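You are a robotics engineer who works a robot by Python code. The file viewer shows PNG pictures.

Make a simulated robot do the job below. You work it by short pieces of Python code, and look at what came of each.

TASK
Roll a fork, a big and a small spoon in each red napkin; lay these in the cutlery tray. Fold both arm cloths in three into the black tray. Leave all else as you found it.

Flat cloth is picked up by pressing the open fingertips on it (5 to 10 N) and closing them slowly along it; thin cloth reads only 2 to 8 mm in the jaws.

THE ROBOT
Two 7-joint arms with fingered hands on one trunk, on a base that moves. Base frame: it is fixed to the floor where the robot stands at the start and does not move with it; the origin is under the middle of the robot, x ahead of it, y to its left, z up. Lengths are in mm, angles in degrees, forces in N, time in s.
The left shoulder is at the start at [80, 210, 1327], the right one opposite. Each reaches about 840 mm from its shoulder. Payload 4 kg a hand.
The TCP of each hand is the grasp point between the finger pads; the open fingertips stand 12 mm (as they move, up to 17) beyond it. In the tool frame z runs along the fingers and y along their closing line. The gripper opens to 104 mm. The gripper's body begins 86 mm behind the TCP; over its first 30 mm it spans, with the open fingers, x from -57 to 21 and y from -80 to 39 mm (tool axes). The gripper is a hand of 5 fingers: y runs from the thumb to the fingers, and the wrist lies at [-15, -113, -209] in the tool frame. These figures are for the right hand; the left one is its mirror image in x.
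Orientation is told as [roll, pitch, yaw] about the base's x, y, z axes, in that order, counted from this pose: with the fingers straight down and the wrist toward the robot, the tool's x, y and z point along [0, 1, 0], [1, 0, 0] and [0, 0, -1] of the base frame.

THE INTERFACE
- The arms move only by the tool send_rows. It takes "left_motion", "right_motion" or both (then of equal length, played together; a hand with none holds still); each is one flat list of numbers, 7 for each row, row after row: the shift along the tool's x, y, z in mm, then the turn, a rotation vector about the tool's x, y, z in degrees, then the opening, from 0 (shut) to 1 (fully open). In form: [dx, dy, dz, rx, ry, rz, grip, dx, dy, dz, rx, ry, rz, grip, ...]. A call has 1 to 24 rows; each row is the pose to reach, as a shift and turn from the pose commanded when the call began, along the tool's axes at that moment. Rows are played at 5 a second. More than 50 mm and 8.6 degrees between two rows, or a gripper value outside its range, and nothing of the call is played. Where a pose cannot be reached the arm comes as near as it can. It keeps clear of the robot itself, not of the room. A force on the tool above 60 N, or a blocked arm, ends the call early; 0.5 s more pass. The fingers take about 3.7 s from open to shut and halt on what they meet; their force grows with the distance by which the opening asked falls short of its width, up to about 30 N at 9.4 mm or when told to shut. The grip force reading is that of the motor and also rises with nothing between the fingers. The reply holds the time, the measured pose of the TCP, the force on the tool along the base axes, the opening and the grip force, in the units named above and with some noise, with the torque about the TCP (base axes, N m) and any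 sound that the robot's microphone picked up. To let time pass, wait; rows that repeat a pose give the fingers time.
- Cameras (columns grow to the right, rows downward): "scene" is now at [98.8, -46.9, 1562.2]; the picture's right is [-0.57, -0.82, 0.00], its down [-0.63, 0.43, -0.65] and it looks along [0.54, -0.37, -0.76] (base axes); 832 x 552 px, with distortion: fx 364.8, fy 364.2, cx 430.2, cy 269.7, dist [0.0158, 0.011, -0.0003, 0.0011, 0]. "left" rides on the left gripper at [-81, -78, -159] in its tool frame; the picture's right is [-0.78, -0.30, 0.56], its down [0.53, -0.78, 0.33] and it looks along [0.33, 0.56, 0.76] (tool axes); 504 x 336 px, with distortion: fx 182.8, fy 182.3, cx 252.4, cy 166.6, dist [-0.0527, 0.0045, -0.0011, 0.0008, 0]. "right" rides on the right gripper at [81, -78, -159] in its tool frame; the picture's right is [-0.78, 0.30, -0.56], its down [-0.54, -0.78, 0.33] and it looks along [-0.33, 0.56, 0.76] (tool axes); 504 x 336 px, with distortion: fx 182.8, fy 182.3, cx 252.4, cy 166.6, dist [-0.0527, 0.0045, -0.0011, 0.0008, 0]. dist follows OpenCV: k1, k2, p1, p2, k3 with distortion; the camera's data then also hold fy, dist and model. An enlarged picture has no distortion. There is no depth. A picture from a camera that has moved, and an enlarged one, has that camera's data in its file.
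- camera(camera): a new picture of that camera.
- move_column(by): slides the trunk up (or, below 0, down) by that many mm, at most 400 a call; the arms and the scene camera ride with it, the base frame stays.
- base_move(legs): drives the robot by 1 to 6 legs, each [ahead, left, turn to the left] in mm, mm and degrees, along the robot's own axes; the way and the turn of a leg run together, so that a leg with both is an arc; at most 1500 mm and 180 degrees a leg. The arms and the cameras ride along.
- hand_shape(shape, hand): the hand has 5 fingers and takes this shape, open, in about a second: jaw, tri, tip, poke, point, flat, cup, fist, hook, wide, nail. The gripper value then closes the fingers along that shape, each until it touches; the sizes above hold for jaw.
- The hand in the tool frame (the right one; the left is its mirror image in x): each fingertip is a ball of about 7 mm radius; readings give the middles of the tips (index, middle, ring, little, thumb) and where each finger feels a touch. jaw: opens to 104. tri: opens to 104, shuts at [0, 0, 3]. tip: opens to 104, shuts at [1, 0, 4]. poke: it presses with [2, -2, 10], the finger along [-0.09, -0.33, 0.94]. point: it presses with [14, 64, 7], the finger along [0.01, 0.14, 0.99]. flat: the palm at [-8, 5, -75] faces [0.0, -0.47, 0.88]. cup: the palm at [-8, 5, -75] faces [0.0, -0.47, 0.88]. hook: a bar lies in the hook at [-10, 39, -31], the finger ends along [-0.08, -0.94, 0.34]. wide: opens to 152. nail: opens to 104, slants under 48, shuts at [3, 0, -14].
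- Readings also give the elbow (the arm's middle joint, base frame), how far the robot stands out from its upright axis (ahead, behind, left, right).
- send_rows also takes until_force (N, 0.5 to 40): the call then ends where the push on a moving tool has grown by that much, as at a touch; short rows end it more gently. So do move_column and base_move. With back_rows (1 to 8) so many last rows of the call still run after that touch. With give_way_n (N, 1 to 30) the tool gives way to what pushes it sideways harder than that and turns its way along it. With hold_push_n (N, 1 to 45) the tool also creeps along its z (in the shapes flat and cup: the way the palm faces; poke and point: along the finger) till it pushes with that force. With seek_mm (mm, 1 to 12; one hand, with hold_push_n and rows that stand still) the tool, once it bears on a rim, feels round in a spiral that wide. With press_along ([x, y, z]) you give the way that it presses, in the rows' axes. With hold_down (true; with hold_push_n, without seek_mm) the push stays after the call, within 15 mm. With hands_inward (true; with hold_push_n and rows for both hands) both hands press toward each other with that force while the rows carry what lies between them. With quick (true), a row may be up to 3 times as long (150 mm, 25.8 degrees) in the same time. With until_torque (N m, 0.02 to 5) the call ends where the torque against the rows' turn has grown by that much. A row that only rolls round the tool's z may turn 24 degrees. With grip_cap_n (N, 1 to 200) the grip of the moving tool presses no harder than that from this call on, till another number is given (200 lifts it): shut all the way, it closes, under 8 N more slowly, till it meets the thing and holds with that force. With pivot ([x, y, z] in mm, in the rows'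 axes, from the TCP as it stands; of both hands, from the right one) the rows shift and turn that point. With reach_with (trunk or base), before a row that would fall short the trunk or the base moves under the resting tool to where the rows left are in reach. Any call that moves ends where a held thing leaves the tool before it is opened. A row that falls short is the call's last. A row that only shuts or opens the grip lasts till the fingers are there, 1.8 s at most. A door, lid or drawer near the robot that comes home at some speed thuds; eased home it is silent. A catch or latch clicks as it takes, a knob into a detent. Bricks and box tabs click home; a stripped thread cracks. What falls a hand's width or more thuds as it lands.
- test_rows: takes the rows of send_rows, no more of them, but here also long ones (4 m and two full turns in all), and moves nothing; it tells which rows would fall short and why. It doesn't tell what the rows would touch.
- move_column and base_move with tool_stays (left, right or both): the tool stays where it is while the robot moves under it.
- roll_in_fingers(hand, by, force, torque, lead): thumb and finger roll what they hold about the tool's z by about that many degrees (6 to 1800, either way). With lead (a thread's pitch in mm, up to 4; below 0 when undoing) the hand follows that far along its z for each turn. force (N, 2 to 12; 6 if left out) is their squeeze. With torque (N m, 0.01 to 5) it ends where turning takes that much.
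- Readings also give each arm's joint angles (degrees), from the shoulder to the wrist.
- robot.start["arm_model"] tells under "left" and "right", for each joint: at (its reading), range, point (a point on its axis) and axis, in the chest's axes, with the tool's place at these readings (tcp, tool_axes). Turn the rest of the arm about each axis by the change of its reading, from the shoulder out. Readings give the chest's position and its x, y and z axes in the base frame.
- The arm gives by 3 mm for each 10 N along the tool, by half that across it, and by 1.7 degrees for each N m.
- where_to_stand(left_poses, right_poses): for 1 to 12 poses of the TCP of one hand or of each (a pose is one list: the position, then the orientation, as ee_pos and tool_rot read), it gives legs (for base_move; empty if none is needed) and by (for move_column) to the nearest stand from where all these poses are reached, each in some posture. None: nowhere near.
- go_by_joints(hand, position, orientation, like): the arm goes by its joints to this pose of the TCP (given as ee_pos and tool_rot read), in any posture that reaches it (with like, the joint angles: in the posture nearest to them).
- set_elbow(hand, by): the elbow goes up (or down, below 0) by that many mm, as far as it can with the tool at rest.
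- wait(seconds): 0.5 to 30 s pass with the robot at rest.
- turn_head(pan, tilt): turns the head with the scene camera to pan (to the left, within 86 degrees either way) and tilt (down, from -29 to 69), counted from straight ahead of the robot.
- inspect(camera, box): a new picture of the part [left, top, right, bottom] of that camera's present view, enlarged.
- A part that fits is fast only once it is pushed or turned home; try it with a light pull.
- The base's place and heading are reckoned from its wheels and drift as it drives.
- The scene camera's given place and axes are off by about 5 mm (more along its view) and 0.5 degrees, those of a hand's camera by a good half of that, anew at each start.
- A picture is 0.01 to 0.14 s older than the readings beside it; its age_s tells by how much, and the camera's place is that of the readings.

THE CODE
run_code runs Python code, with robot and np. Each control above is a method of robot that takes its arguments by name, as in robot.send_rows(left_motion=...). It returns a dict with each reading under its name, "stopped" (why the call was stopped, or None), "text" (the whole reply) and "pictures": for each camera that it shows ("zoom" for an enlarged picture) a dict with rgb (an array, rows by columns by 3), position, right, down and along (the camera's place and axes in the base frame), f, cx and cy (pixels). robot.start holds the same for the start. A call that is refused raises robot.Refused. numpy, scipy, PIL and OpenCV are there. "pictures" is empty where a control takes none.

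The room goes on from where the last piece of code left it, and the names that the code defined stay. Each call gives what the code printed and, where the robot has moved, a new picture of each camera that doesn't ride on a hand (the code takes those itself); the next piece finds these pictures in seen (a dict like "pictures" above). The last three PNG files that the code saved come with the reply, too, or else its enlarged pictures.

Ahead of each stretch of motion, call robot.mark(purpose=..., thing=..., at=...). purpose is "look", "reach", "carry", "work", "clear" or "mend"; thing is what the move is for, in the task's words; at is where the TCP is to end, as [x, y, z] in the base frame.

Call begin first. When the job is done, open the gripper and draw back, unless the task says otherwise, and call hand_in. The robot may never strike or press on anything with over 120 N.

Request:
begin()

```text
The code runs in /workdir/runs/start0.
clock: 0.0
left_ee_pos: [478.6, -22.2, 1067.5]
left_tool_rot: [0.1, 0.0, 0.0]
left_wrist_force: [0.0, 0.0, 0.0]
left_torque: [0.0, 0.0, 0.0]
left_finger_gap: 103.8
left_finger_force: 0.1
left_shape: jaw
left_fingertips: [[-5.7, 57.1, 3.4], [10.9, 59.0, 3.7], [27.8, 59.7, 0.8], [43.1, 56.4, -19.0], [0.2, -59.6, 2.0]]
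left_joint angles: [-29.7, 33.0, -10.0, 98.9, -17.5, -101.3, 31.4]
left_elbow: [209.0, 140.0, 1065.0]
right_ee_pos: [318.7, -358.6, 1068.8]
right_tool_rot: [0.0, 0.1, 0.1]
right_wrist_force: [0.0, 0.0, 0.0]
right_torque: [0.0, 0.0, 0.0]
right_finger_gap: 103.8
right_finger_force: 0.1
right_shape: jaw
right_fingertips: [[6.4, 58.1, 3.1], [-11.3, 58.5, 3.8], [-27.9, 58.5, 0.0], [-42.4, 57.8, -18.4], [0.7, -58.6, 1.8]]
right_joint angles: [98.5, 16.3, -49.8, 131.6, 40.6, -107.6, -22.2]
right_elbow: [54.0, -279.0, 1035.0]
trunk travel left (down, up): [-702.0, 138.0]
robot x, y, heading: [2.4, -0.6, 0.1]
stands out: [560.0, 270.0, 300.0, 420.0]
chest position: [2.3, -1.4, 1326.9]
chest axes: [[1.0, 0.0, -0.0017], [0.0, 1.0, 0.001], [0.0017, -0.001, 1.0]]
head pan, tilt: [-34.5, 49.2]
at 0 s; pictures: scene
```

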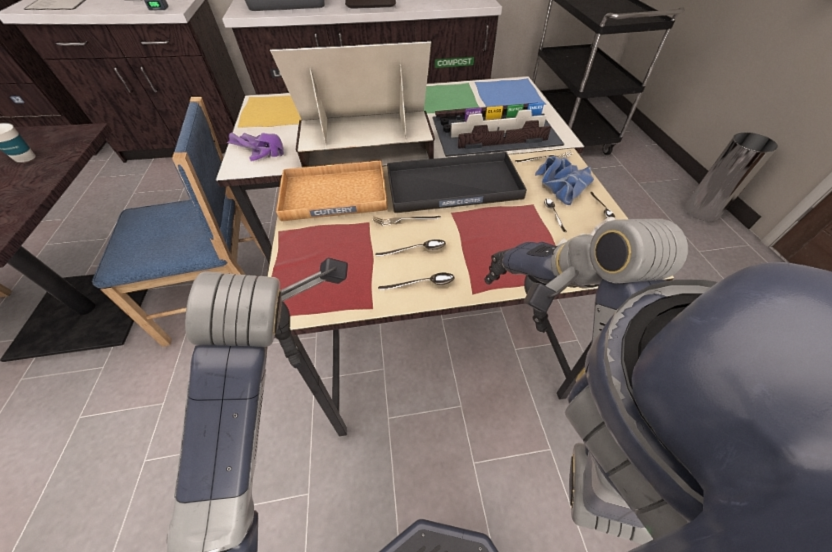

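```python
import json
print(robot.start.keys())
print(robot.start['text'])
print(json.dumps(robot.start['arm_model']))
p=robot.start['pictures']['scene']
print({k:v for k,v in p.items() if k!='rgb'})
r=robot.inspect(camera='scene',box=[250,140,470,340])
print(r['text'])
r=robot.inspect(camera='scene',box=[440,130,680,320])
r=robot.inspect(camera='scene',box=[200,20,640,230])
```

```text
dict_keys(['stopped', 'text', 'clock', 'left_ee_pos', 'left_tool_rot', 'left_wrist_force', 'left_torque', 'left_finger_gap', 'left_finger_force', 'left_shape', 'left_fingertips', 'left_joint angles', 'left_elbow', 'right_ee_pos', 'right_tool_rot', 'right_wrist_force', 'right_torque', 'right_finger_gap', 'right_finger_force', 'right_shape', 'right_fingertips', 'right_joint angles', 'right_elbow', 'trunk travel left (down, up)', 'robot x, y, heading', 'stands out', 'chest position', 'chest axes', 'head pan, tilt', 'pictures', 'arm_model'])
clock: 0.0
left_ee_pos: [478.6, -22.2, 1067.5]
left_tool_rot: [0.1, 0.0, 0.0]
left_wrist_force: [0.0, 0.0, 0.0]
left_torque: [0.0, 0.0, 0.0]
left_finger_gap: 103.8
left_finger_force: 0.1
left_shape: jaw
left_fingertips: [[-5.7, 57.1, 3.4], [10.9, 59.0, 3.7], [27.8, 59.7, 0.8], [43.1, 56.4, -19.0], [0.2, -59.6, 2.0]]
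left_joint angles: [-29.7, 33.0, -10.0, 98.9, -17.5, -101.3, 31.4]
left_elbow: [209.0, 140.0, 1065.0]
right_ee_pos: [318.7, -358.6, 1068.8]
right_tool_rot: [0.0, 0.1, 0.1]
right_wrist_force: [0.0, 0.0, 0.0]
right_torque: [0.0, 0.0, 0.0]
right_finger_gap: 103.8
right_finger_force: 0.1
right_shape: jaw
right_fingertips: [[6.4, 58.1, 3.1], [-11.3, 58.5, 3.8], [-27.9, 58.5, 0.0], [-42.4, 57.8, -18.4], [0.7, -58.6, 1.8]]
right_joint angles: [98.5, 16.3, -49.8, 131.6, 40.6, -107.6, -22.2]
right_elbow: [54.0, -279.0, 1035.0]
trunk travel left (down, up): [-702.0, 138.0]
robot x, y, heading: [2.4, -0.6, 0.1]
stands out: [560.0, 270.0, 300.0, 420.0]
chest position: [2.3, -1.4, 1326.9]
chest axes: [[1.0, 0.0, -0.0017], [0.0, 1.0, 0.001], [0.0017, -0.001, 1.0]]
head pan, tilt: [-34.5, 49.2]
{"left": {"at": [-29.68, 33.02, -10.05, 98.91, -17.49, -101.27, 31.42], "range": [[-107.0, 107.0], [-66.0, 124.0], [-147.0, 147.0], [2.0, 147.0], [-164.0, 164.0], [-115.0, 115.0], [-172.0, 172.0]], "point": [[77.6, 211.4, 70.0], [77.7, 211.4, 0.0], [120.4, 187.0, -75.3], [207.6, 141.4, -262.0], [248.9, 99.4, -183.6], [360.9, -4.9, -48.6], [403.1, -4.9, -104.4]], "axis": [[-0.0017, 0.001, 1.0], [-0.4951, -0.8688, 0.0], [-0.4749, 0.2707, 0.8374], [-0.6144, -0.7832, -0.0954], [-0.5488, 0.5111, -0.6615], [-0.4157, -0.8534, -0.3144], [-0.6039, 0.0006, 0.797]], "slides": [false, false, false, false, false, false, false], "tcp": [474.9, -20.0, -257.5], "tool_axes": [[0.0003, 1.0, -0.0005], [1.0, -0.0003, 0.0027], [0.0027, -0.0005, -1.0]]}, "right": {"at": [98.49, 16.31, -49.82, 131.58, 40.61, -107.55, -22.2], "range": [[-107.0, 107.0], [-66.0, 124.0], [-147.0, 147.0], [2.0, 147.0], [-164.0, 164.0], [-115.0, 115.0], [-172.0, 172.0]], "point": [[77.6, -208.6, 70.4], [77.7, -208.6, 0.4], [74.1, -233.7, -85.9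], [52.5, -277.8, -291.1], [94.5, -298.3, -204.9], [201.2, -371.2, -47.0], [243.4, -371.2, -102.9]], "axis": [[0.0017, -0.001, -1.0], [-0.989, 0.1476, -0.0019], [-0.0398, -0.2787, -0.9595], [-0.7467, -0.6298, 0.2139], [0.5231, -0.3574, 0.7737], [-0.2995, -0.927, -0.2257], [0.603, -0.0006, -0.7977]], "slides": [false, false, false, false, false, false, false], "tcp": [314.9, -356.4, -256.1], "tool_axes": [[-0.0021, 1.0, -0.0023], [1.0, 0.0021, 0.0015], [0.0015, -0.0023, -1.0]]}}
{'position': array([  98.8,  -46.9, 1562.2]), 'right': array([-5.657e-01, -8.246e-01,  1.000e-04]), 'down': array([-0.6251,  0.4287, -0.6523]), 'along': array([ 0.5378, -0.3691, -0.7579]), 'f': 364.8, 'cx': 430.2, 'cy': 269.7, 'fy': 364.2, 'dist': array([ 0.0158,  0.011 , -0.0003,  0.0011,  0.    ]), 'model': 'radial', 'age_s': 0.03}
2.75 times; it has an f, cx and cy of its own
at 0 s; pictures: 002_zoom.png, 003_zoom.png, 004_zoom.png
```

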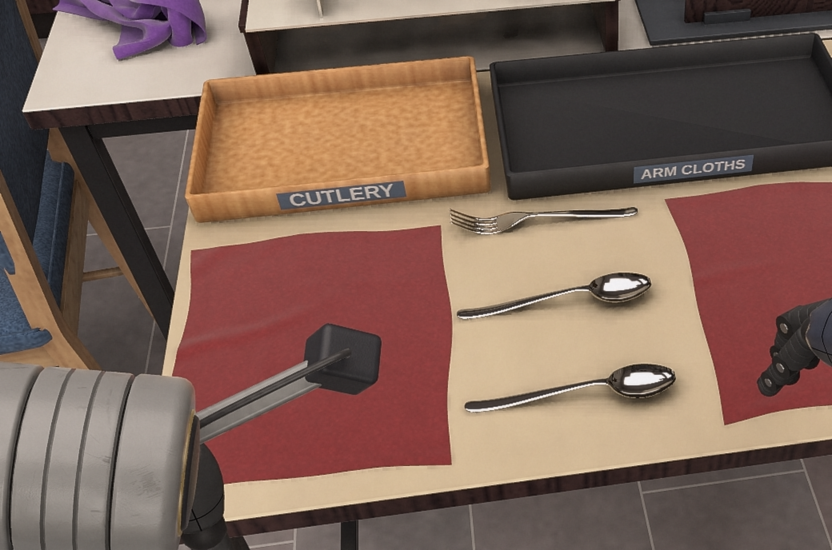

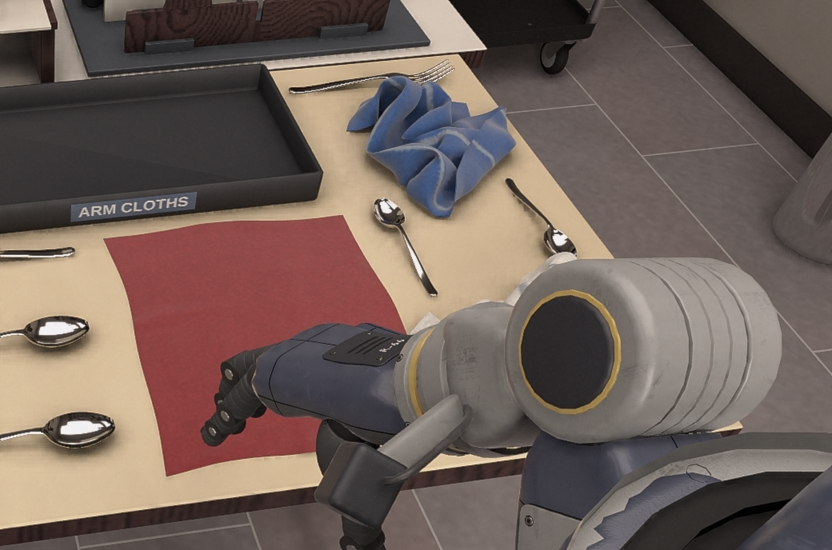

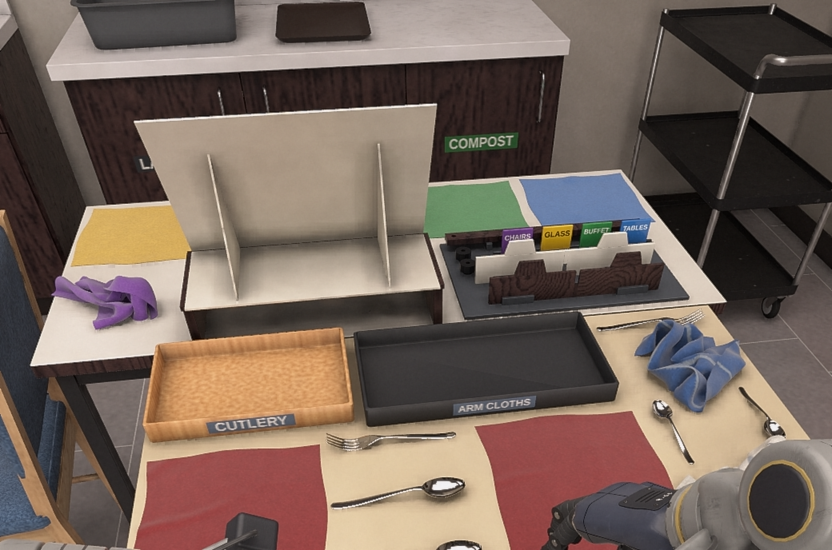

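```python
from PIL import Image
import cv2
P={}
for c in ['left','right','scene']:
    r=robot.camera(camera=c)
    P[c]=r['pictures'][c]
    print({k:v for k,v in P[c].items() if k!='rgb'})
    im=Image.fromarray(P[c]['rgb'])
    if c!='scene': im=im.resize((1008,672),Image.LANCZOS)
    im.save(f'{c}0.png')
```

```text
{'position': array([ 400.5, -103. , 1227.2]), 'right': array([-0.298 , -0.775 , -0.5573]), 'down': array([-0.7773,  0.5359, -0.3296]), 'along': array([ 0.554 ,  0.335 , -0.7621]), 'f': 182.8, 'cx': 252.4, 'cy': 166.6, 'fy': 182.3, 'dist': array([-0.0527,  0.0045, -0.0011,  0.0008,  0.    ]), 'model': 'radial', 'age_s': 0.028}
{'position': array([ 241.3, -278.2, 1228.6]), 'right': array([ 0.2992, -0.7755,  0.5559]), 'down': array([-0.7773, -0.536 , -0.3296]), 'along': array([ 0.5536, -0.3334, -0.7631]), 'f': 182.8, 'cx': 252.4, 'cy': 166.6, 'fy': 182.3, 'dist': array([-0.0527,  0.0045, -0.0011,  0.0008,  0.    ]), 'model': 'radial', 'age_s': 0.038}
{'position': array([  98.8,  -46.9, 1562.2]), 'right': array([-5.657e-01, -8.246e-01,  1.000e-04]), 'down': array([-0.6251,  0.4287, -0.6523]), 'along': array([ 0.5378, -0.3691, -0.7579]), 'f': 364.8, 'cx': 430.2, 'cy': 269.7, 'fy': 364.2, 'dist': array([ 0.0158,  0.011 , -0.0003,  0.0011,  0.    ]), 'model': 'radial', 'age_s': 0.03}
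at 0 s; pictures: left0.png, right0.png, scene0.png
```

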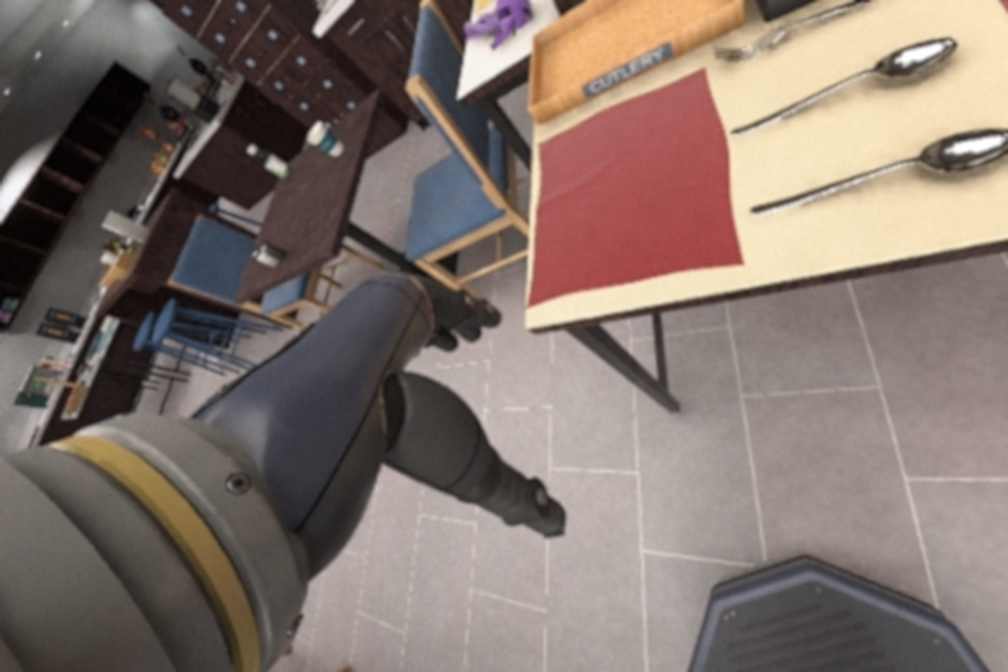

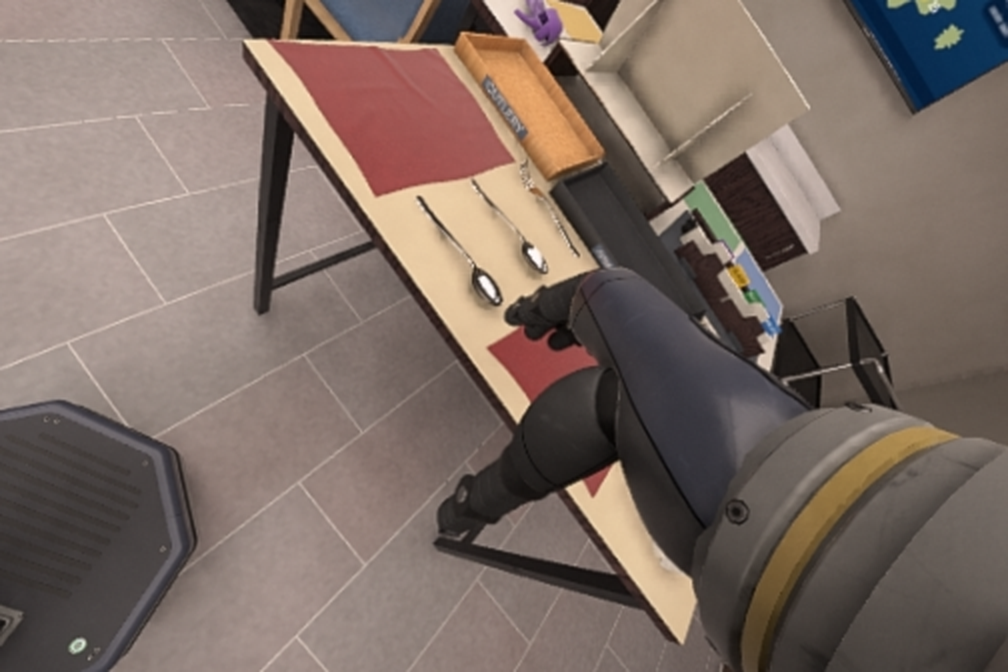

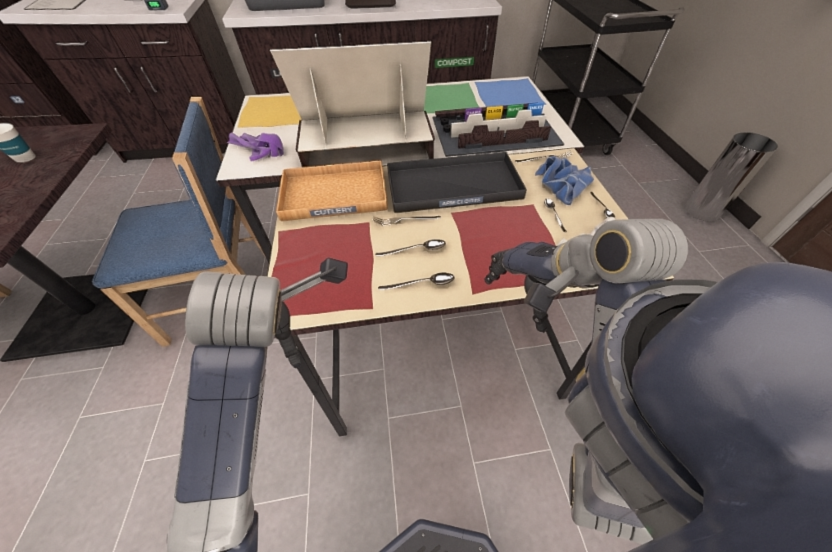

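```python
from scipy.spatial.transform import Rotation as Rot
def ray(p,u,v):
    fy=p.get('fy',p['f'])
    if p.get('dist') is not None:
        K=np.array([[p['f'],0,p['cx']],[0,fy,p['cy']],[0,0,1.]])
        xy=cv2.undistortPointsIter(np.array([[[u,v]]],float),K,np.array(p['dist'],float),None,None,(3,50,1e-9))[0,0]
    else: xy=np.array([(u-p['cx'])/p['f'],(v-p['cy'])/fy])
    d=np.array(p['right'])*xy[0]+np.array(p['down'])*xy[1]+np.array(p['along'])
    return np.array(p['position'],float),d/np.linalg.norm(d)
def onz(p,u,v,z):
    o,d=ray(p,u,v); return o+d*(z-o[2])/d[2]
def tri(*obs):
    A=np.zeros((3,3));b=np.zeros(3);rs=[]
    for p,u,v in obs:
        o,d=ray(p,u,v);M=np.eye(3)-np.outer(d,d);A+=M;b+=M@o;rs.append((o,M))
    x=np.linalg.solve(A,b)
    return x,[round(float(np.linalg.norm(M@(x-o))),1) for o,M in rs]
def proj(p,X):
    X=np.asarray(X,float);D=X-np.array(p['position'])
    z=D@np.array(p['along']);x=D@np.array(p['right'])/z;y=D@np.array(p['down'])/z
    if p.get('dist') is not None:
        k1,k2,p1,p2,k3=p['dist'];r2=x*x+y*y;s=1+k1*r2+k2*r2*r2+k3*r2**3
        x,y=x*s+2*p1*x*y+p2*(r2+2*x*x),y*s+p1*(r2+2*y*y)+2*p2*x*y
    u=p['f']*x+p['cx'];v=p.get('fy',p['f'])*y+p['cy']
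    u=np.where(z>0,u,-1e4)
    return np.stack([u,v],-1)
np.set_printoptions(precision=1,suppress=True)
S,L,R=P['scene'],P['left'],P['right']
print('napkin1 near right',tri((S,373,308),(L,743/2,263/2),(R,376/2,196/2)))
print('napkin1 far right',tri((S,369.5,222),(L,705/2,68/2),(R,516/2,162/2)))
print('napkin1 near left',tri((L,530/2,305/2),(R,268/2,42/2)))
print('table near left',tri((L,526/2,329/2),(R,244/2,40/2)))
print('napkin2 near left',tri((S,472,293),(R,488/2,347/2)))
print('table near right',tri((S,674,278),(R,681/2,644/2)))
print('spoon end',tri((S,379,288),(L,752/2,210/2),(R,418/2,197/2)))
print('leg',tri((S,345,435),(L,677/2,411/2),(R,262/2,314/2)))
```

```text
napkin1 near right (array([ 583.5, -210.5,  844.6]), [5.4, 4.7, 0.9])
napkin1 far right (array([ 865. , -350.4,  834.9]), [7.6, 4.5, 3.4])
napkin1 near left (array([702.8,  20.2, 831.3]), [1.0, 1.0])
table near left (array([677.6,  39. , 828.3]), [2.1, 2.1])
napkin2 near left (array([ 468.7, -419.9,  875.3]), [2.2, 2.2])
table near right (array([ 244. , -922.9,  814. ]), [0.2, 0.2])
spoon end (array([ 630.3, -252.2,  842.3]), [5.6, 4.0, 1.7])
leg (array([686.7, -18. , -49.2]), [5.2, 9.9, 6.0])
at 0 s; pictures: none, as the robot has not moved
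```

```python
ZT=835
def ortho(p,z,org=(0,0),ang=0,xr=(0,1200),yr=(-1200,200),s=1.0,grid=50,name=None):
    a=np.radians(ang);ex=np.array([np.cos(a),np.sin(a)]);ey=np.array([-np.sin(a),np.cos(a)])
    xs=np.arange(xr[1],xr[0],-1/s);ys=np.arange(yr[1],yr[0],-1/s)
    Xg,Yg=np.meshgrid(xs,ys,indexing='ij')
    W=np.zeros(Xg.shape+(3,));W[...,:2]=np.array(org)+Xg[...,None]*ex+Yg[...,None]*ey;W[...,2]=z
    uv=proj(p,W).astype(np.float32)
    im=cv2.remap(np.ascontiguousarray(p['rgb']),uv[...,0],uv[...,1],cv2.INTER_CUBIC)
    if grid:
        ov=im.copy()
        for x in np.arange(np.ceil(xr[0]/grid)*grid,xr[1],grid):
            r_=int(round((xr[1]-x)*s));cv2.line(ov,(0,r_),(im.shape[1],r_),(0,255,255),1)
        for y in np.arange(np.ceil(yr[0]/grid)*grid,yr[1],grid):
            c_=int(round((yr[1]-y)*s));cv2.line(ov,(c_,0),(c_,im.shape[0]),(0,255,255),1)
        im=cv2.addWeighted(ov,0.25,im,0.75,0)
        for x in np.arange(np.ceil(xr[0]/grid)*grid,xr[1],grid):
            r_=int(round((xr[1]-x)*s));cv2.putText(im,str(int(x)),(2,r_-2),0,0.35,(255,255,0),1)
        for y in np.arange(np.ceil(yr[0]/grid)*grid,yr[1],grid):
            c_=int(round((yr[1]-y)*s));cv2.putText(im,str(int(y)),(c_+2,10),0,0.35,(255,255,0),1)
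    if name: Image.fromarray(im).save(name)
    return im
ortho(S,ZT,xr=(100,1300),yr=(-1400,200),s=0.75,grid=100,name='o.png')
for n,(u,v) in dict(a=(300,329),b=(520,300),c=(674,278),d=(573,149),e=(277,218)).items(): print(n,onz(S,u,v,ZT))
```

```text
a [635.6 -51.5 835. ]
b [ 409.4 -527.   835. ]
c [ 239.7 -898.1  835. ]
d [  800.2 -1159.8   835. ]
e [1042.  -138.9  835. ]
at 0 s; pictures: o.png
```

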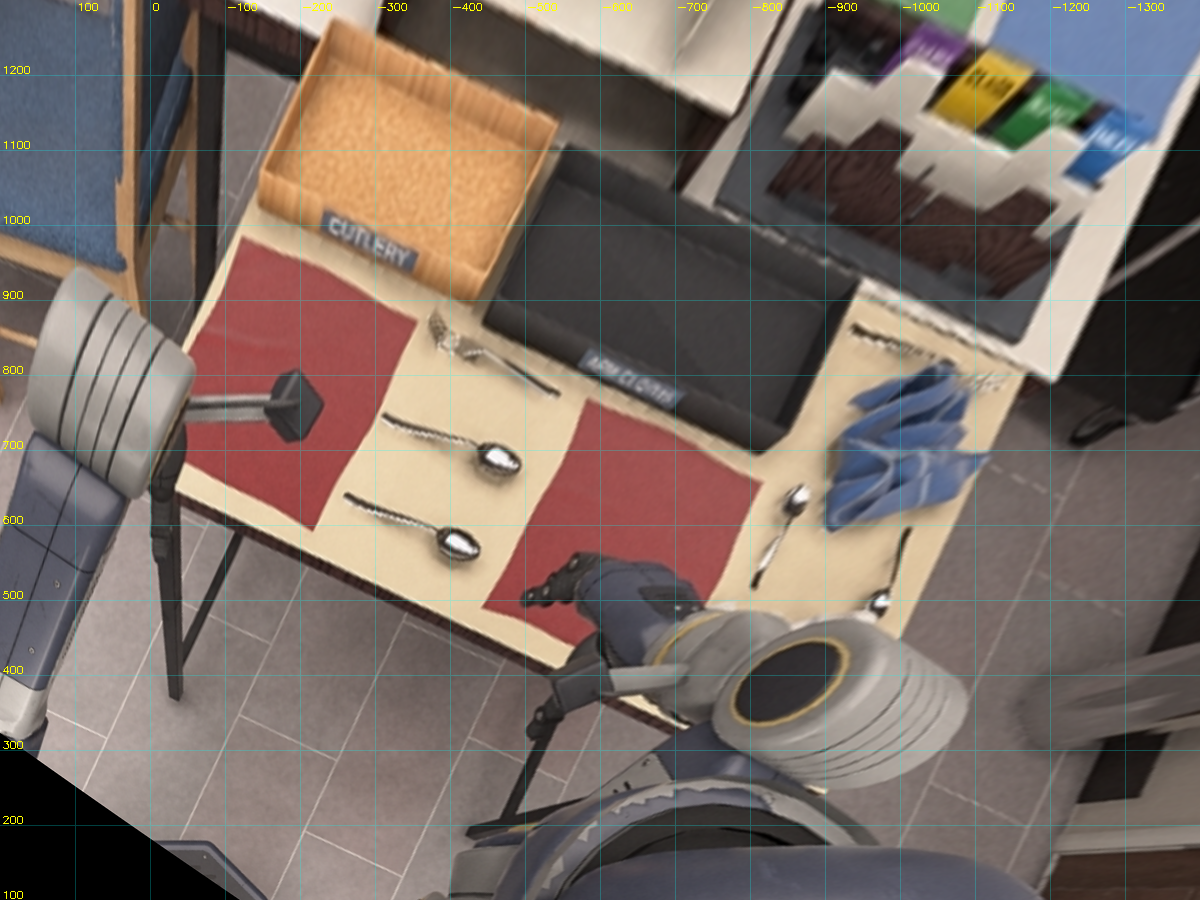

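```python
import time, os
print(os.cpu_count())
print([m for m in dir(robot) if not m.startswith('_')])
ORG=np.array([677.6,39.]);ANG=-25.05
def mkframe():
    global EU,EV
    a=np.radians(ANG);EU=np.array([np.cos(a),np.sin(a)]);EV=np.array([-np.sin(a),np.cos(a)])
mkframe()
def T2B(u,v,z): return np.r_[ORG+u*EU+v*EV,z]
def B2T(X): d=np.asarray(X,float)[:2]-ORG; return np.array([d@EU,d@EV,X[2]])
def top(p,z=None,ur=(-50,680),vr=(-1100,60),s=1.0,grid=50,name='o.png'):
    return ortho(p,ZT if z is None else z,ORG,ANG,ur,vr,s,grid,name)
top(S);top(R,name='o2.png',ur=(-400,680));
r=robot.inspect(camera='scene',box=[520,140,620,215])
```

```text
2
['Refused', 'start']
at 0 s; pictures: o.png, o2.png
```

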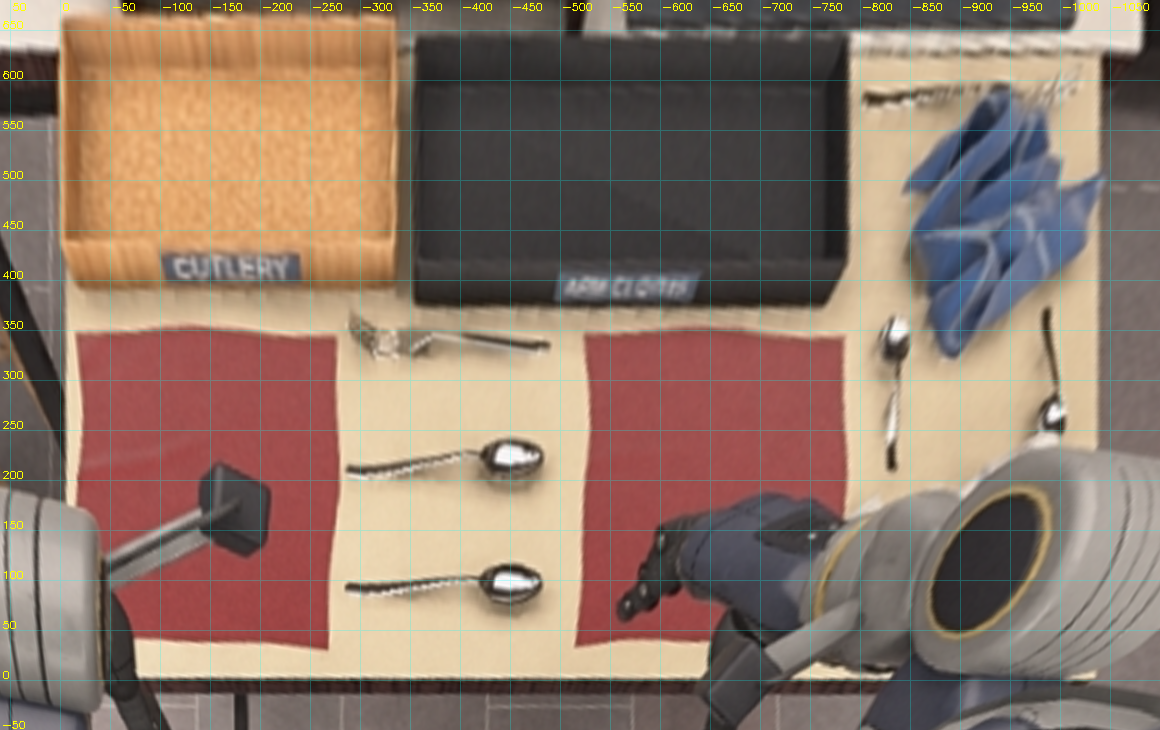

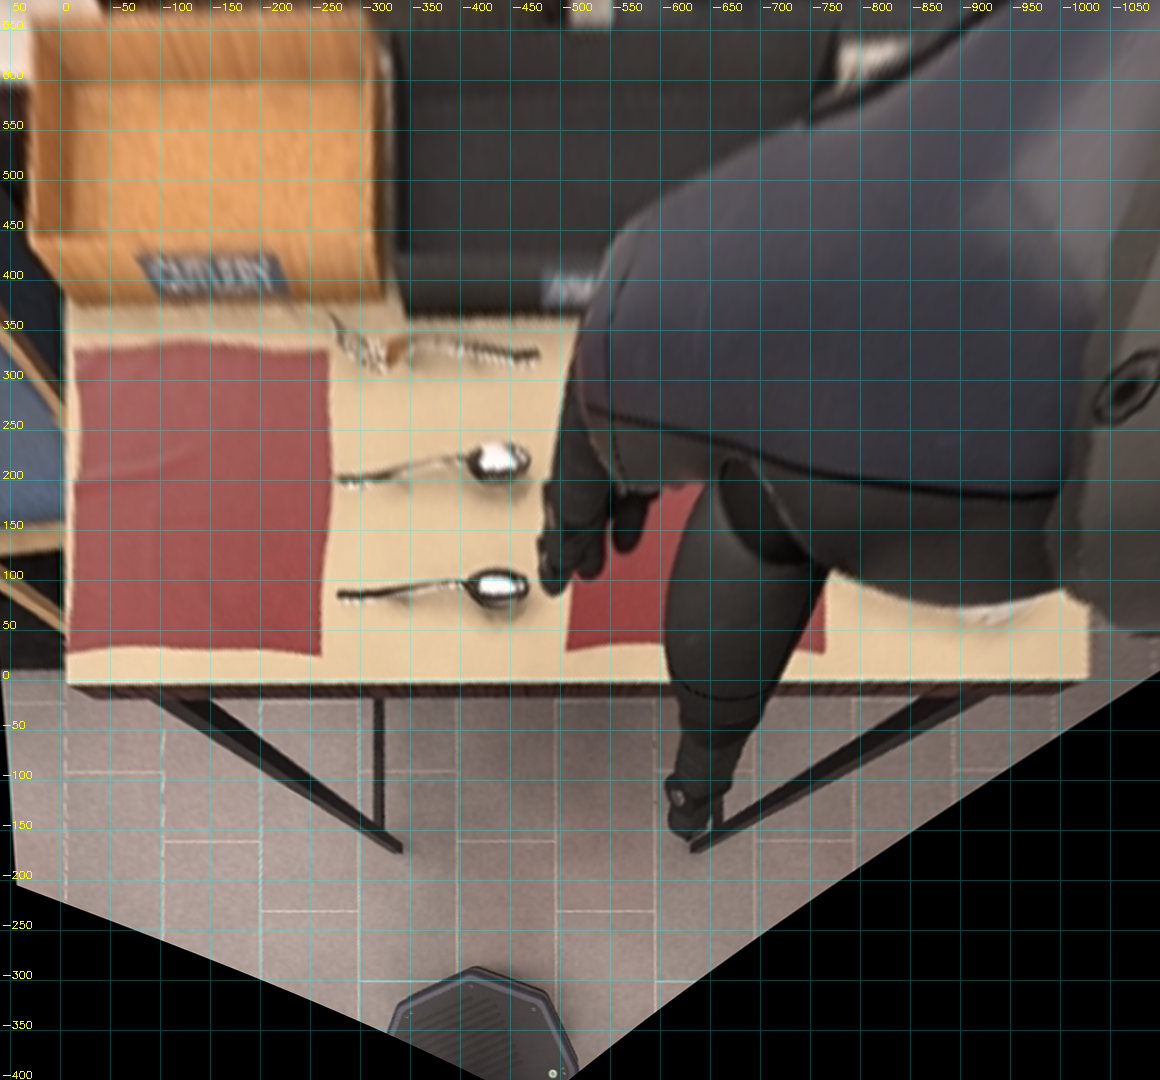

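```python
print('base v1',tri((L,806/2,558/2),(R,172/2,447/2)), tri((S,420,520),(L,806/2,558/2)), tri((S,420,520),(R,172/2,447/2)),tri((S,420,520),(R,60/2,401/2)))
for z in (100,200,250):
    print(z,[onz(R,u/2,v/2,z) for u,v in [(60,401),(172,447),(197,545),(115,670)]],[onz(L,u/2,v/2,z) for u,v in [(708,600),(806,558),(945,610)]])
print('legs',B2T(onz(R,262/2,314/2,0)),B2T(onz(S,345,435,0)),B2T(onz(R,437/2,545/2,0)),B2T(onz(S,560,398,0)))
AM=robot.start['arm_model']
def fk(hand,q,full=False):
    m=AM[hand];Rm=np.eye(3);t=np.zeros(3);pts=[];axs=[]
    for i in range(7):
        a=np.array(m['axis'][i]);a=a/np.linalg.norm(a);p=np.array(m['point'][i])
        pts.append(Rm@p+t);axs.append(Rm@a)
        Ri=Rot.from_rotvec(a*np.radians(q[i]-m['at'][i])).as_matrix()
        t=Rm@(p-Ri@p)+t;Rm=Rm@Ri
    pos=Rm@np.array(m['tcp'])+t;Rt=Rm@np.array(m['tool_axes']).T
    return (pos,Rt,np.array(pts),np.array(axs)) if full else (pos,Rt)
R0=np.array([[0,1,0],[1,0,0],[0,0,-1.]]).T
def rpy2R(r): return Rot.from_euler('xyz',r,degrees=True).as_matrix()@R0
def R2rpy(Rm): return Rot.from_matrix(Rm@R0.T).as_euler('xyz',degrees=True)
print(fk('left',[0]*7,True)); print(fk('right',[0]*7,True))
```

```text
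base v1 (array([246.2, -97.7, 160.4]), [3.0, 3.0]) (array([ 246.5, -102.2,  186.8]), [6.5, 6.5]) (array([ 246.1, -107.1,  197.7]), [2.2, 2.2]) (array([216.5, -80.3, 681. ]), [24.5, 24.5])
100 [array([239., 144., 100.]), array([248.7, -89.8, 100. ]), array([  90.9, -255.4,  100. ]), array([-148.9, -253.6,  100. ])] [array([218.5, 145.9, 100. ]), array([235.1, -95.3, 100. ]), array([  81.3, -259.8,  100. ])]
200 [array([239.2, 106.6, 200. ]), array([ 248.1, -106.5,  200. ]), array([ 104.2, -257.5,  200. ]), array([-114.3, -255.8,  200. ])] [array([234.6, 123.8, 200. ]), array([249.8, -95.9, 200. ]), array([ 109.7, -245.9,  200. ])]
250 [array([239.3,  87.9, 250. ]), array([ 247.7, -114.8,  250. ]), array([ 110.9, -258.5,  250. ]), array([ -97. , -256.8,  250. ])] [array([242.7, 112.8, 250. ]), array([257.1, -96.3, 250. ]), array([ 123.8, -238.9,  250. ])]
legs [ 23.  -69.7   0. ] [ 21.6 -57.3   0. ] [  22.3 -982.6    0. ] [  24.4 -975.7    0. ]
(array([  43.9,  195.6, -835.5]), array([[-0. ,  0.8, -0.6],
       [ 1. , -0. , -0. ],
       [-0. , -0.6, -0.8]]), array([[  77.6,  211.4,   70. ],
       [  77.7,  211.4,   -0. ],
       [  77.8,  211.2,  -89.9],
       [  58.2,  211.1, -300.1],
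       [  78.4,  211. , -396. ],
       [  78.8,  210.8, -600.1],
       [  78.8,  210.7, -670.1]]), array([[-0.,  0.,  1.],
       [ 0., -1.,  0.],
       [-0.,  0.,  1.],
       [ 0., -1.,  0.],
       [-0.,  0.,  1.],
       [ 0., -1.,  0.],
       [-0.,  0.,  1.]]))
(array([  43.8, -194.5, -835.1]), array([[-0. ,  0.8, -0.6],
       [ 1. , -0. , -0. ],
       [-0. , -0.6, -0.8]]), array([[  77.6, -208.6,   70.4],
       [  77.7, -208.7,    0.4],
       [  77.8, -208.8,  -89.5],
       [  58.3, -209. , -299.6],
       [  78.4, -209.1, -395.6],
       [  78.8, -209.3, -599.6],
       [  78.9, -209.3, -669.7]]), array([[ 0., -0., -1.],
       [ 0., -1.,  0.],
       [ 0., -0., -1.],
       [ 0., -1.,  0.],
       [ 0., -0., -1.],
       [ 0., -1.,  0.],
       [ 0., -0., -1.]]))
at 0 s; pictures: none, as the robot has not moved
```

```python
ST=dict(robot.start)
def upd(r):
    global ST
    for k,v in r.items():
        if k not in('pictures',): ST[k]=v
    return r
def base_to(u,v,head=None,**kw):
    x,y,h=ST['robot x, y, heading'];t=T2B(u,v,0);hd=ANG if head is None else head
    th=np.radians(hd-h);a=np.radians(h)
    d=np.array([[np.cos(a),np.sin(a)],[-np.sin(a),np.cos(a)]])@(t[:2]-[x,y])
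    if abs(th)>1e-3:
        V=np.array([[np.sin(th),-(1-np.cos(th))],[1-np.cos(th),np.sin(th)]])/th;d=np.linalg.solve(V,d)
    r=upd(robot.base_move(legs=[[float(d[0]),float(d[1]),float(np.degrees(th))]],**kw))
    x,y,h=ST['robot x, y, heading'];print('base',B2T([x,y,0]),h,r['stopped']);return r
robot.mark(purpose='reach',thing='cutlery and red napkin',at=[float(x) for x in T2B(18,-1008,1068)])
r=base_to(-300,-650)
print(r['text'])
r=upd(robot.turn_head(pan=0,tilt=56))
print(r['text'])
```

```text
base [-303.5 -658.9    0. ] -25.6 None
clock: 3.3
left_ee_pos: [549.2, -656.9, 1067.5]
left_tool_rot: [0.2, 0.1, -25.6]
left_wrist_force: [-0.5, 0.5, -1.3]
left_torque: [-0.22, 0.08, -0.38]
left_finger_gap: 103.8
left_finger_force: 0.1
left_shape: jaw
left_fingertips: [[-5.7, 57.1, 3.4], [10.9, 59.0, 3.7], [27.8, 59.7, 0.8], [43.1, 56.4, -19.0], [0.2, -59.6, 2.0]]
left_joint angles: [-29.7, 33.1, -10.1, 98.8, -17.5, -101.3, 31.4]
left_elbow: [377.0, -394.0, 1065.0]
right_ee_pos: [259.8, -891.3, 1068.9]
right_tool_rot: [0.0, 0.2, -25.4]
right_wrist_force: [-1.3, -0.6, 0.3]
right_torque: [0.08, -0.06, 0.15]
right_finger_gap: 103.8
right_finger_force: 0.1
right_shape: jaw
right_fingertips: [[6.4, 58.1, 3.1], [-11.3, 58.5, 3.8], [-27.9, 58.5, 0.0], [-42.4, 57.8, -18.4], [0.7, -58.6, 1.8]]
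right_joint angles: [98.4, 16.5, -49.8, 131.5, 40.7, -107.6, -22.0]
right_elbow: [55.0, -706.0, 1036.0]
trunk travel left (down, up): [-702.0, 138.0]
robot x, y, heading: [123.7, -429.4, -25.6]
stands out: [560.0, 270.0, 300.0, 420.0]
chest position: [128.4, -432.5, 1326.9]
chest axes: [[0.9022, -0.4314, -0.0019], [0.4314, 0.9022, 0.0013], [0.0011, -0.002, 1.0]]
head pan, tilt: [-34.5, 49.2]
clock: 4.7
left_ee_pos: [549.2, -656.6, 1067.4]
left_tool_rot: [0.1, 0.1, -25.6]
left_wrist_force: [-0.6, 0.8, -1.4]
left_torque: [-0.24, 0.0, -0.29]
left_finger_gap: 103.8
left_finger_force: 0.1
left_shape: jaw
left_fingertips: [[-5.7, 57.1, 3.4], [10.9, 59.0, 3.7], [27.8, 59.7, 0.8], [43.1, 56.4, -19.0], [0.2, -59.6, 2.0]]
left_joint angles: [-29.7, 33.1, -10.1, 98.8, -17.5, -101.3, 31.4]
left_elbow: [377.0, -394.0, 1065.0]
right_ee_pos: [259.8, -891.0, 1068.9]
right_tool_rot: [0.0, 0.2, -25.4]
right_wrist_force: [-0.7, -0.6, -0.1]
right_torque: [0.03, 0.03, 0.14]
right_finger_gap: 103.8
right_finger_force: 0.1
right_shape: jaw
right_fingertips: [[6.4, 58.1, 3.1], [-11.3, 58.5, 3.8], [-27.9, 58.5, 0.0], [-42.4, 57.8, -18.4], [0.7, -58.6, 1.8]]
right_joint angles: [98.4, 16.5, -49.8, 131.5, 40.7, -107.6, -22.0]
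right_elbow: [55.0, -706.0, 1036.0]
trunk travel left (down, up): [-702.0, 138.0]
robot x, y, heading: [123.7, -429.4, -25.6]
stands out: [560.0, 270.0, 300.0, 420.0]
chest position: [128.4, -432.0, 1326.9]
chest axes: [[0.9022, -0.4313, -0.0017], [0.4313, 0.9022, 0.001], [0.0011, -0.0017, 1.0]]
head pan, tilt: [0.0, 56.1]
at 5 s; pictures: scene
```

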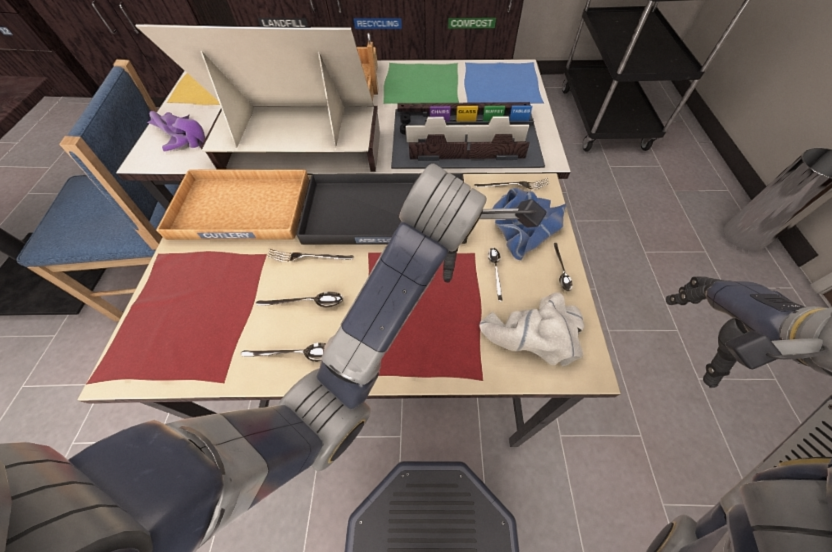

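```python
S1=seen['scene']
print({k:v for k,v in S1.items() if k!='rgb'})
def zoom(box,name=None,cam='scene'):
    r=robot.inspect(camera=cam,box=[int(b) for b in box]);p=r['pictures']['zoom']
    if name: Image.fromarray(p['rgb']).save(name)
    return p
Z1=zoom([460,165,610,265],'z1.png');Z2=zoom([465,275,615,375],'z2.png')
im=top(S1)
```

```text
{'position': array([ 221.5, -476.8, 1553. ]), 'right': array([-0.4, -0.9, -0. ]), 'down': array([-0.7,  0.4, -0.6]), 'along': array([ 0.5, -0.2, -0.8]), 'f': 364.8, 'cx': 430.2, 'cy': 269.7, 'fy': 364.2, 'dist': array([ 0.,  0., -0.,  0.,  0.]), 'model': 'radial', 'age_s': 0.042}
at 5 s; pictures: z1.png, z2.png, o.png
```

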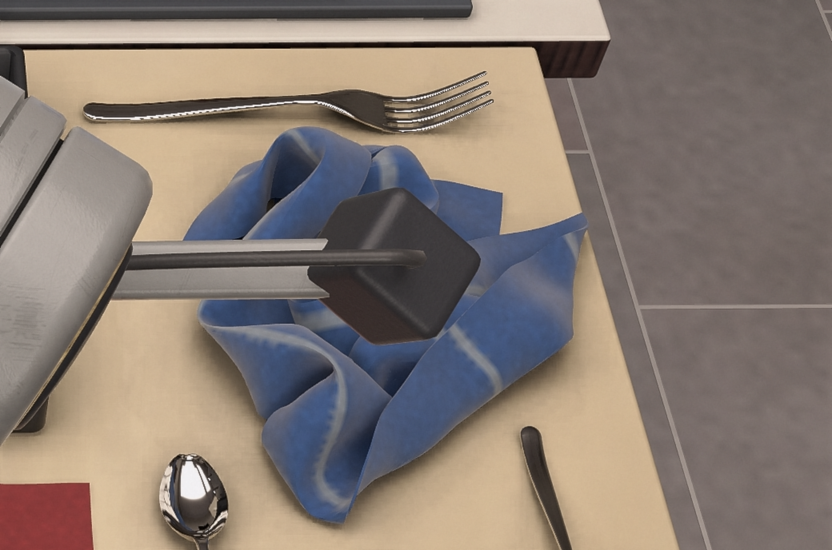

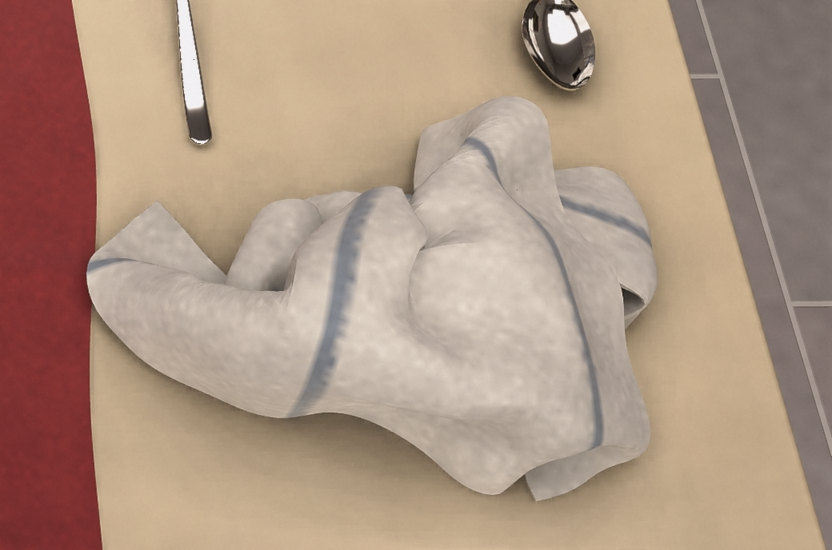

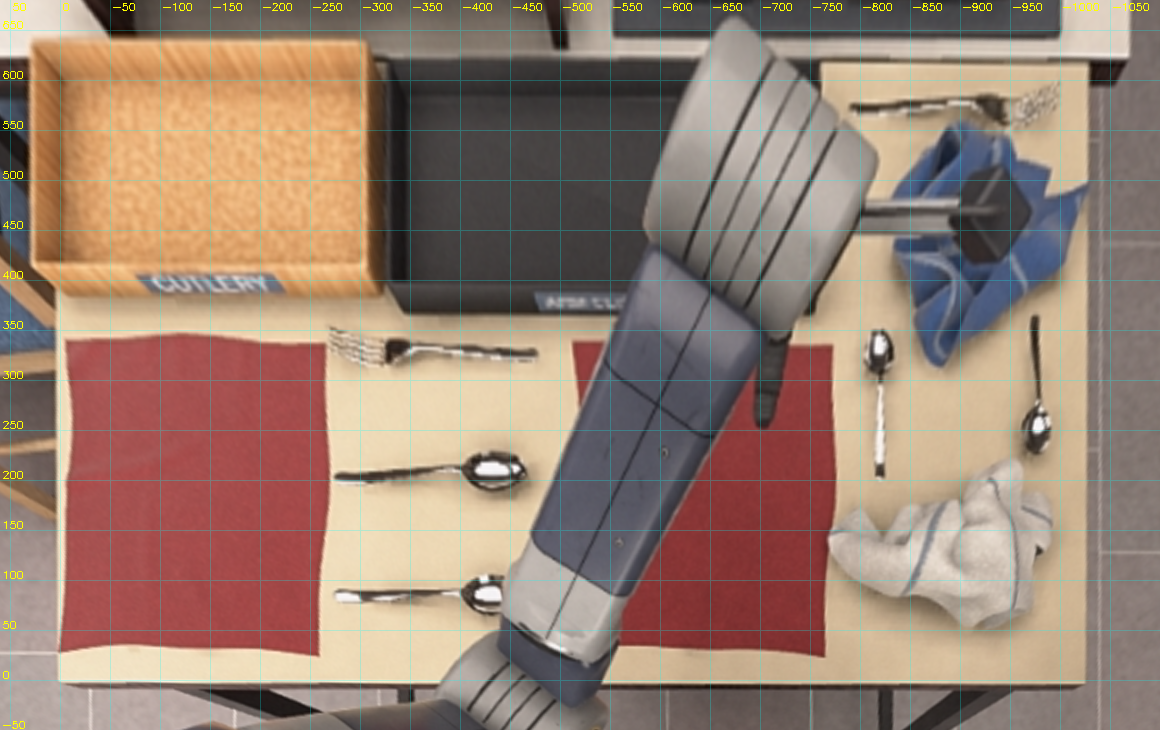

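```python
def cam(c,name=None,sc=2):
    p=robot.camera(camera=c)['pictures'][c]
    if name:
        im=Image.fromarray(p['rgb'])
        if c!='scene': im=im.resize((504*sc,336*sc),Image.LANCZOS)
        im.save(name)
    return p
L1=cam('left','l.png');R1=cam('right','r.png')
a=top(L1,name=None,s=0.7);b=top(R1,name=None,s=0.7)
Image.fromarray(np.vstack([a,b])).save('o.png')
```

```text
at 5 s; pictures: l.png, r.png, o.png
```

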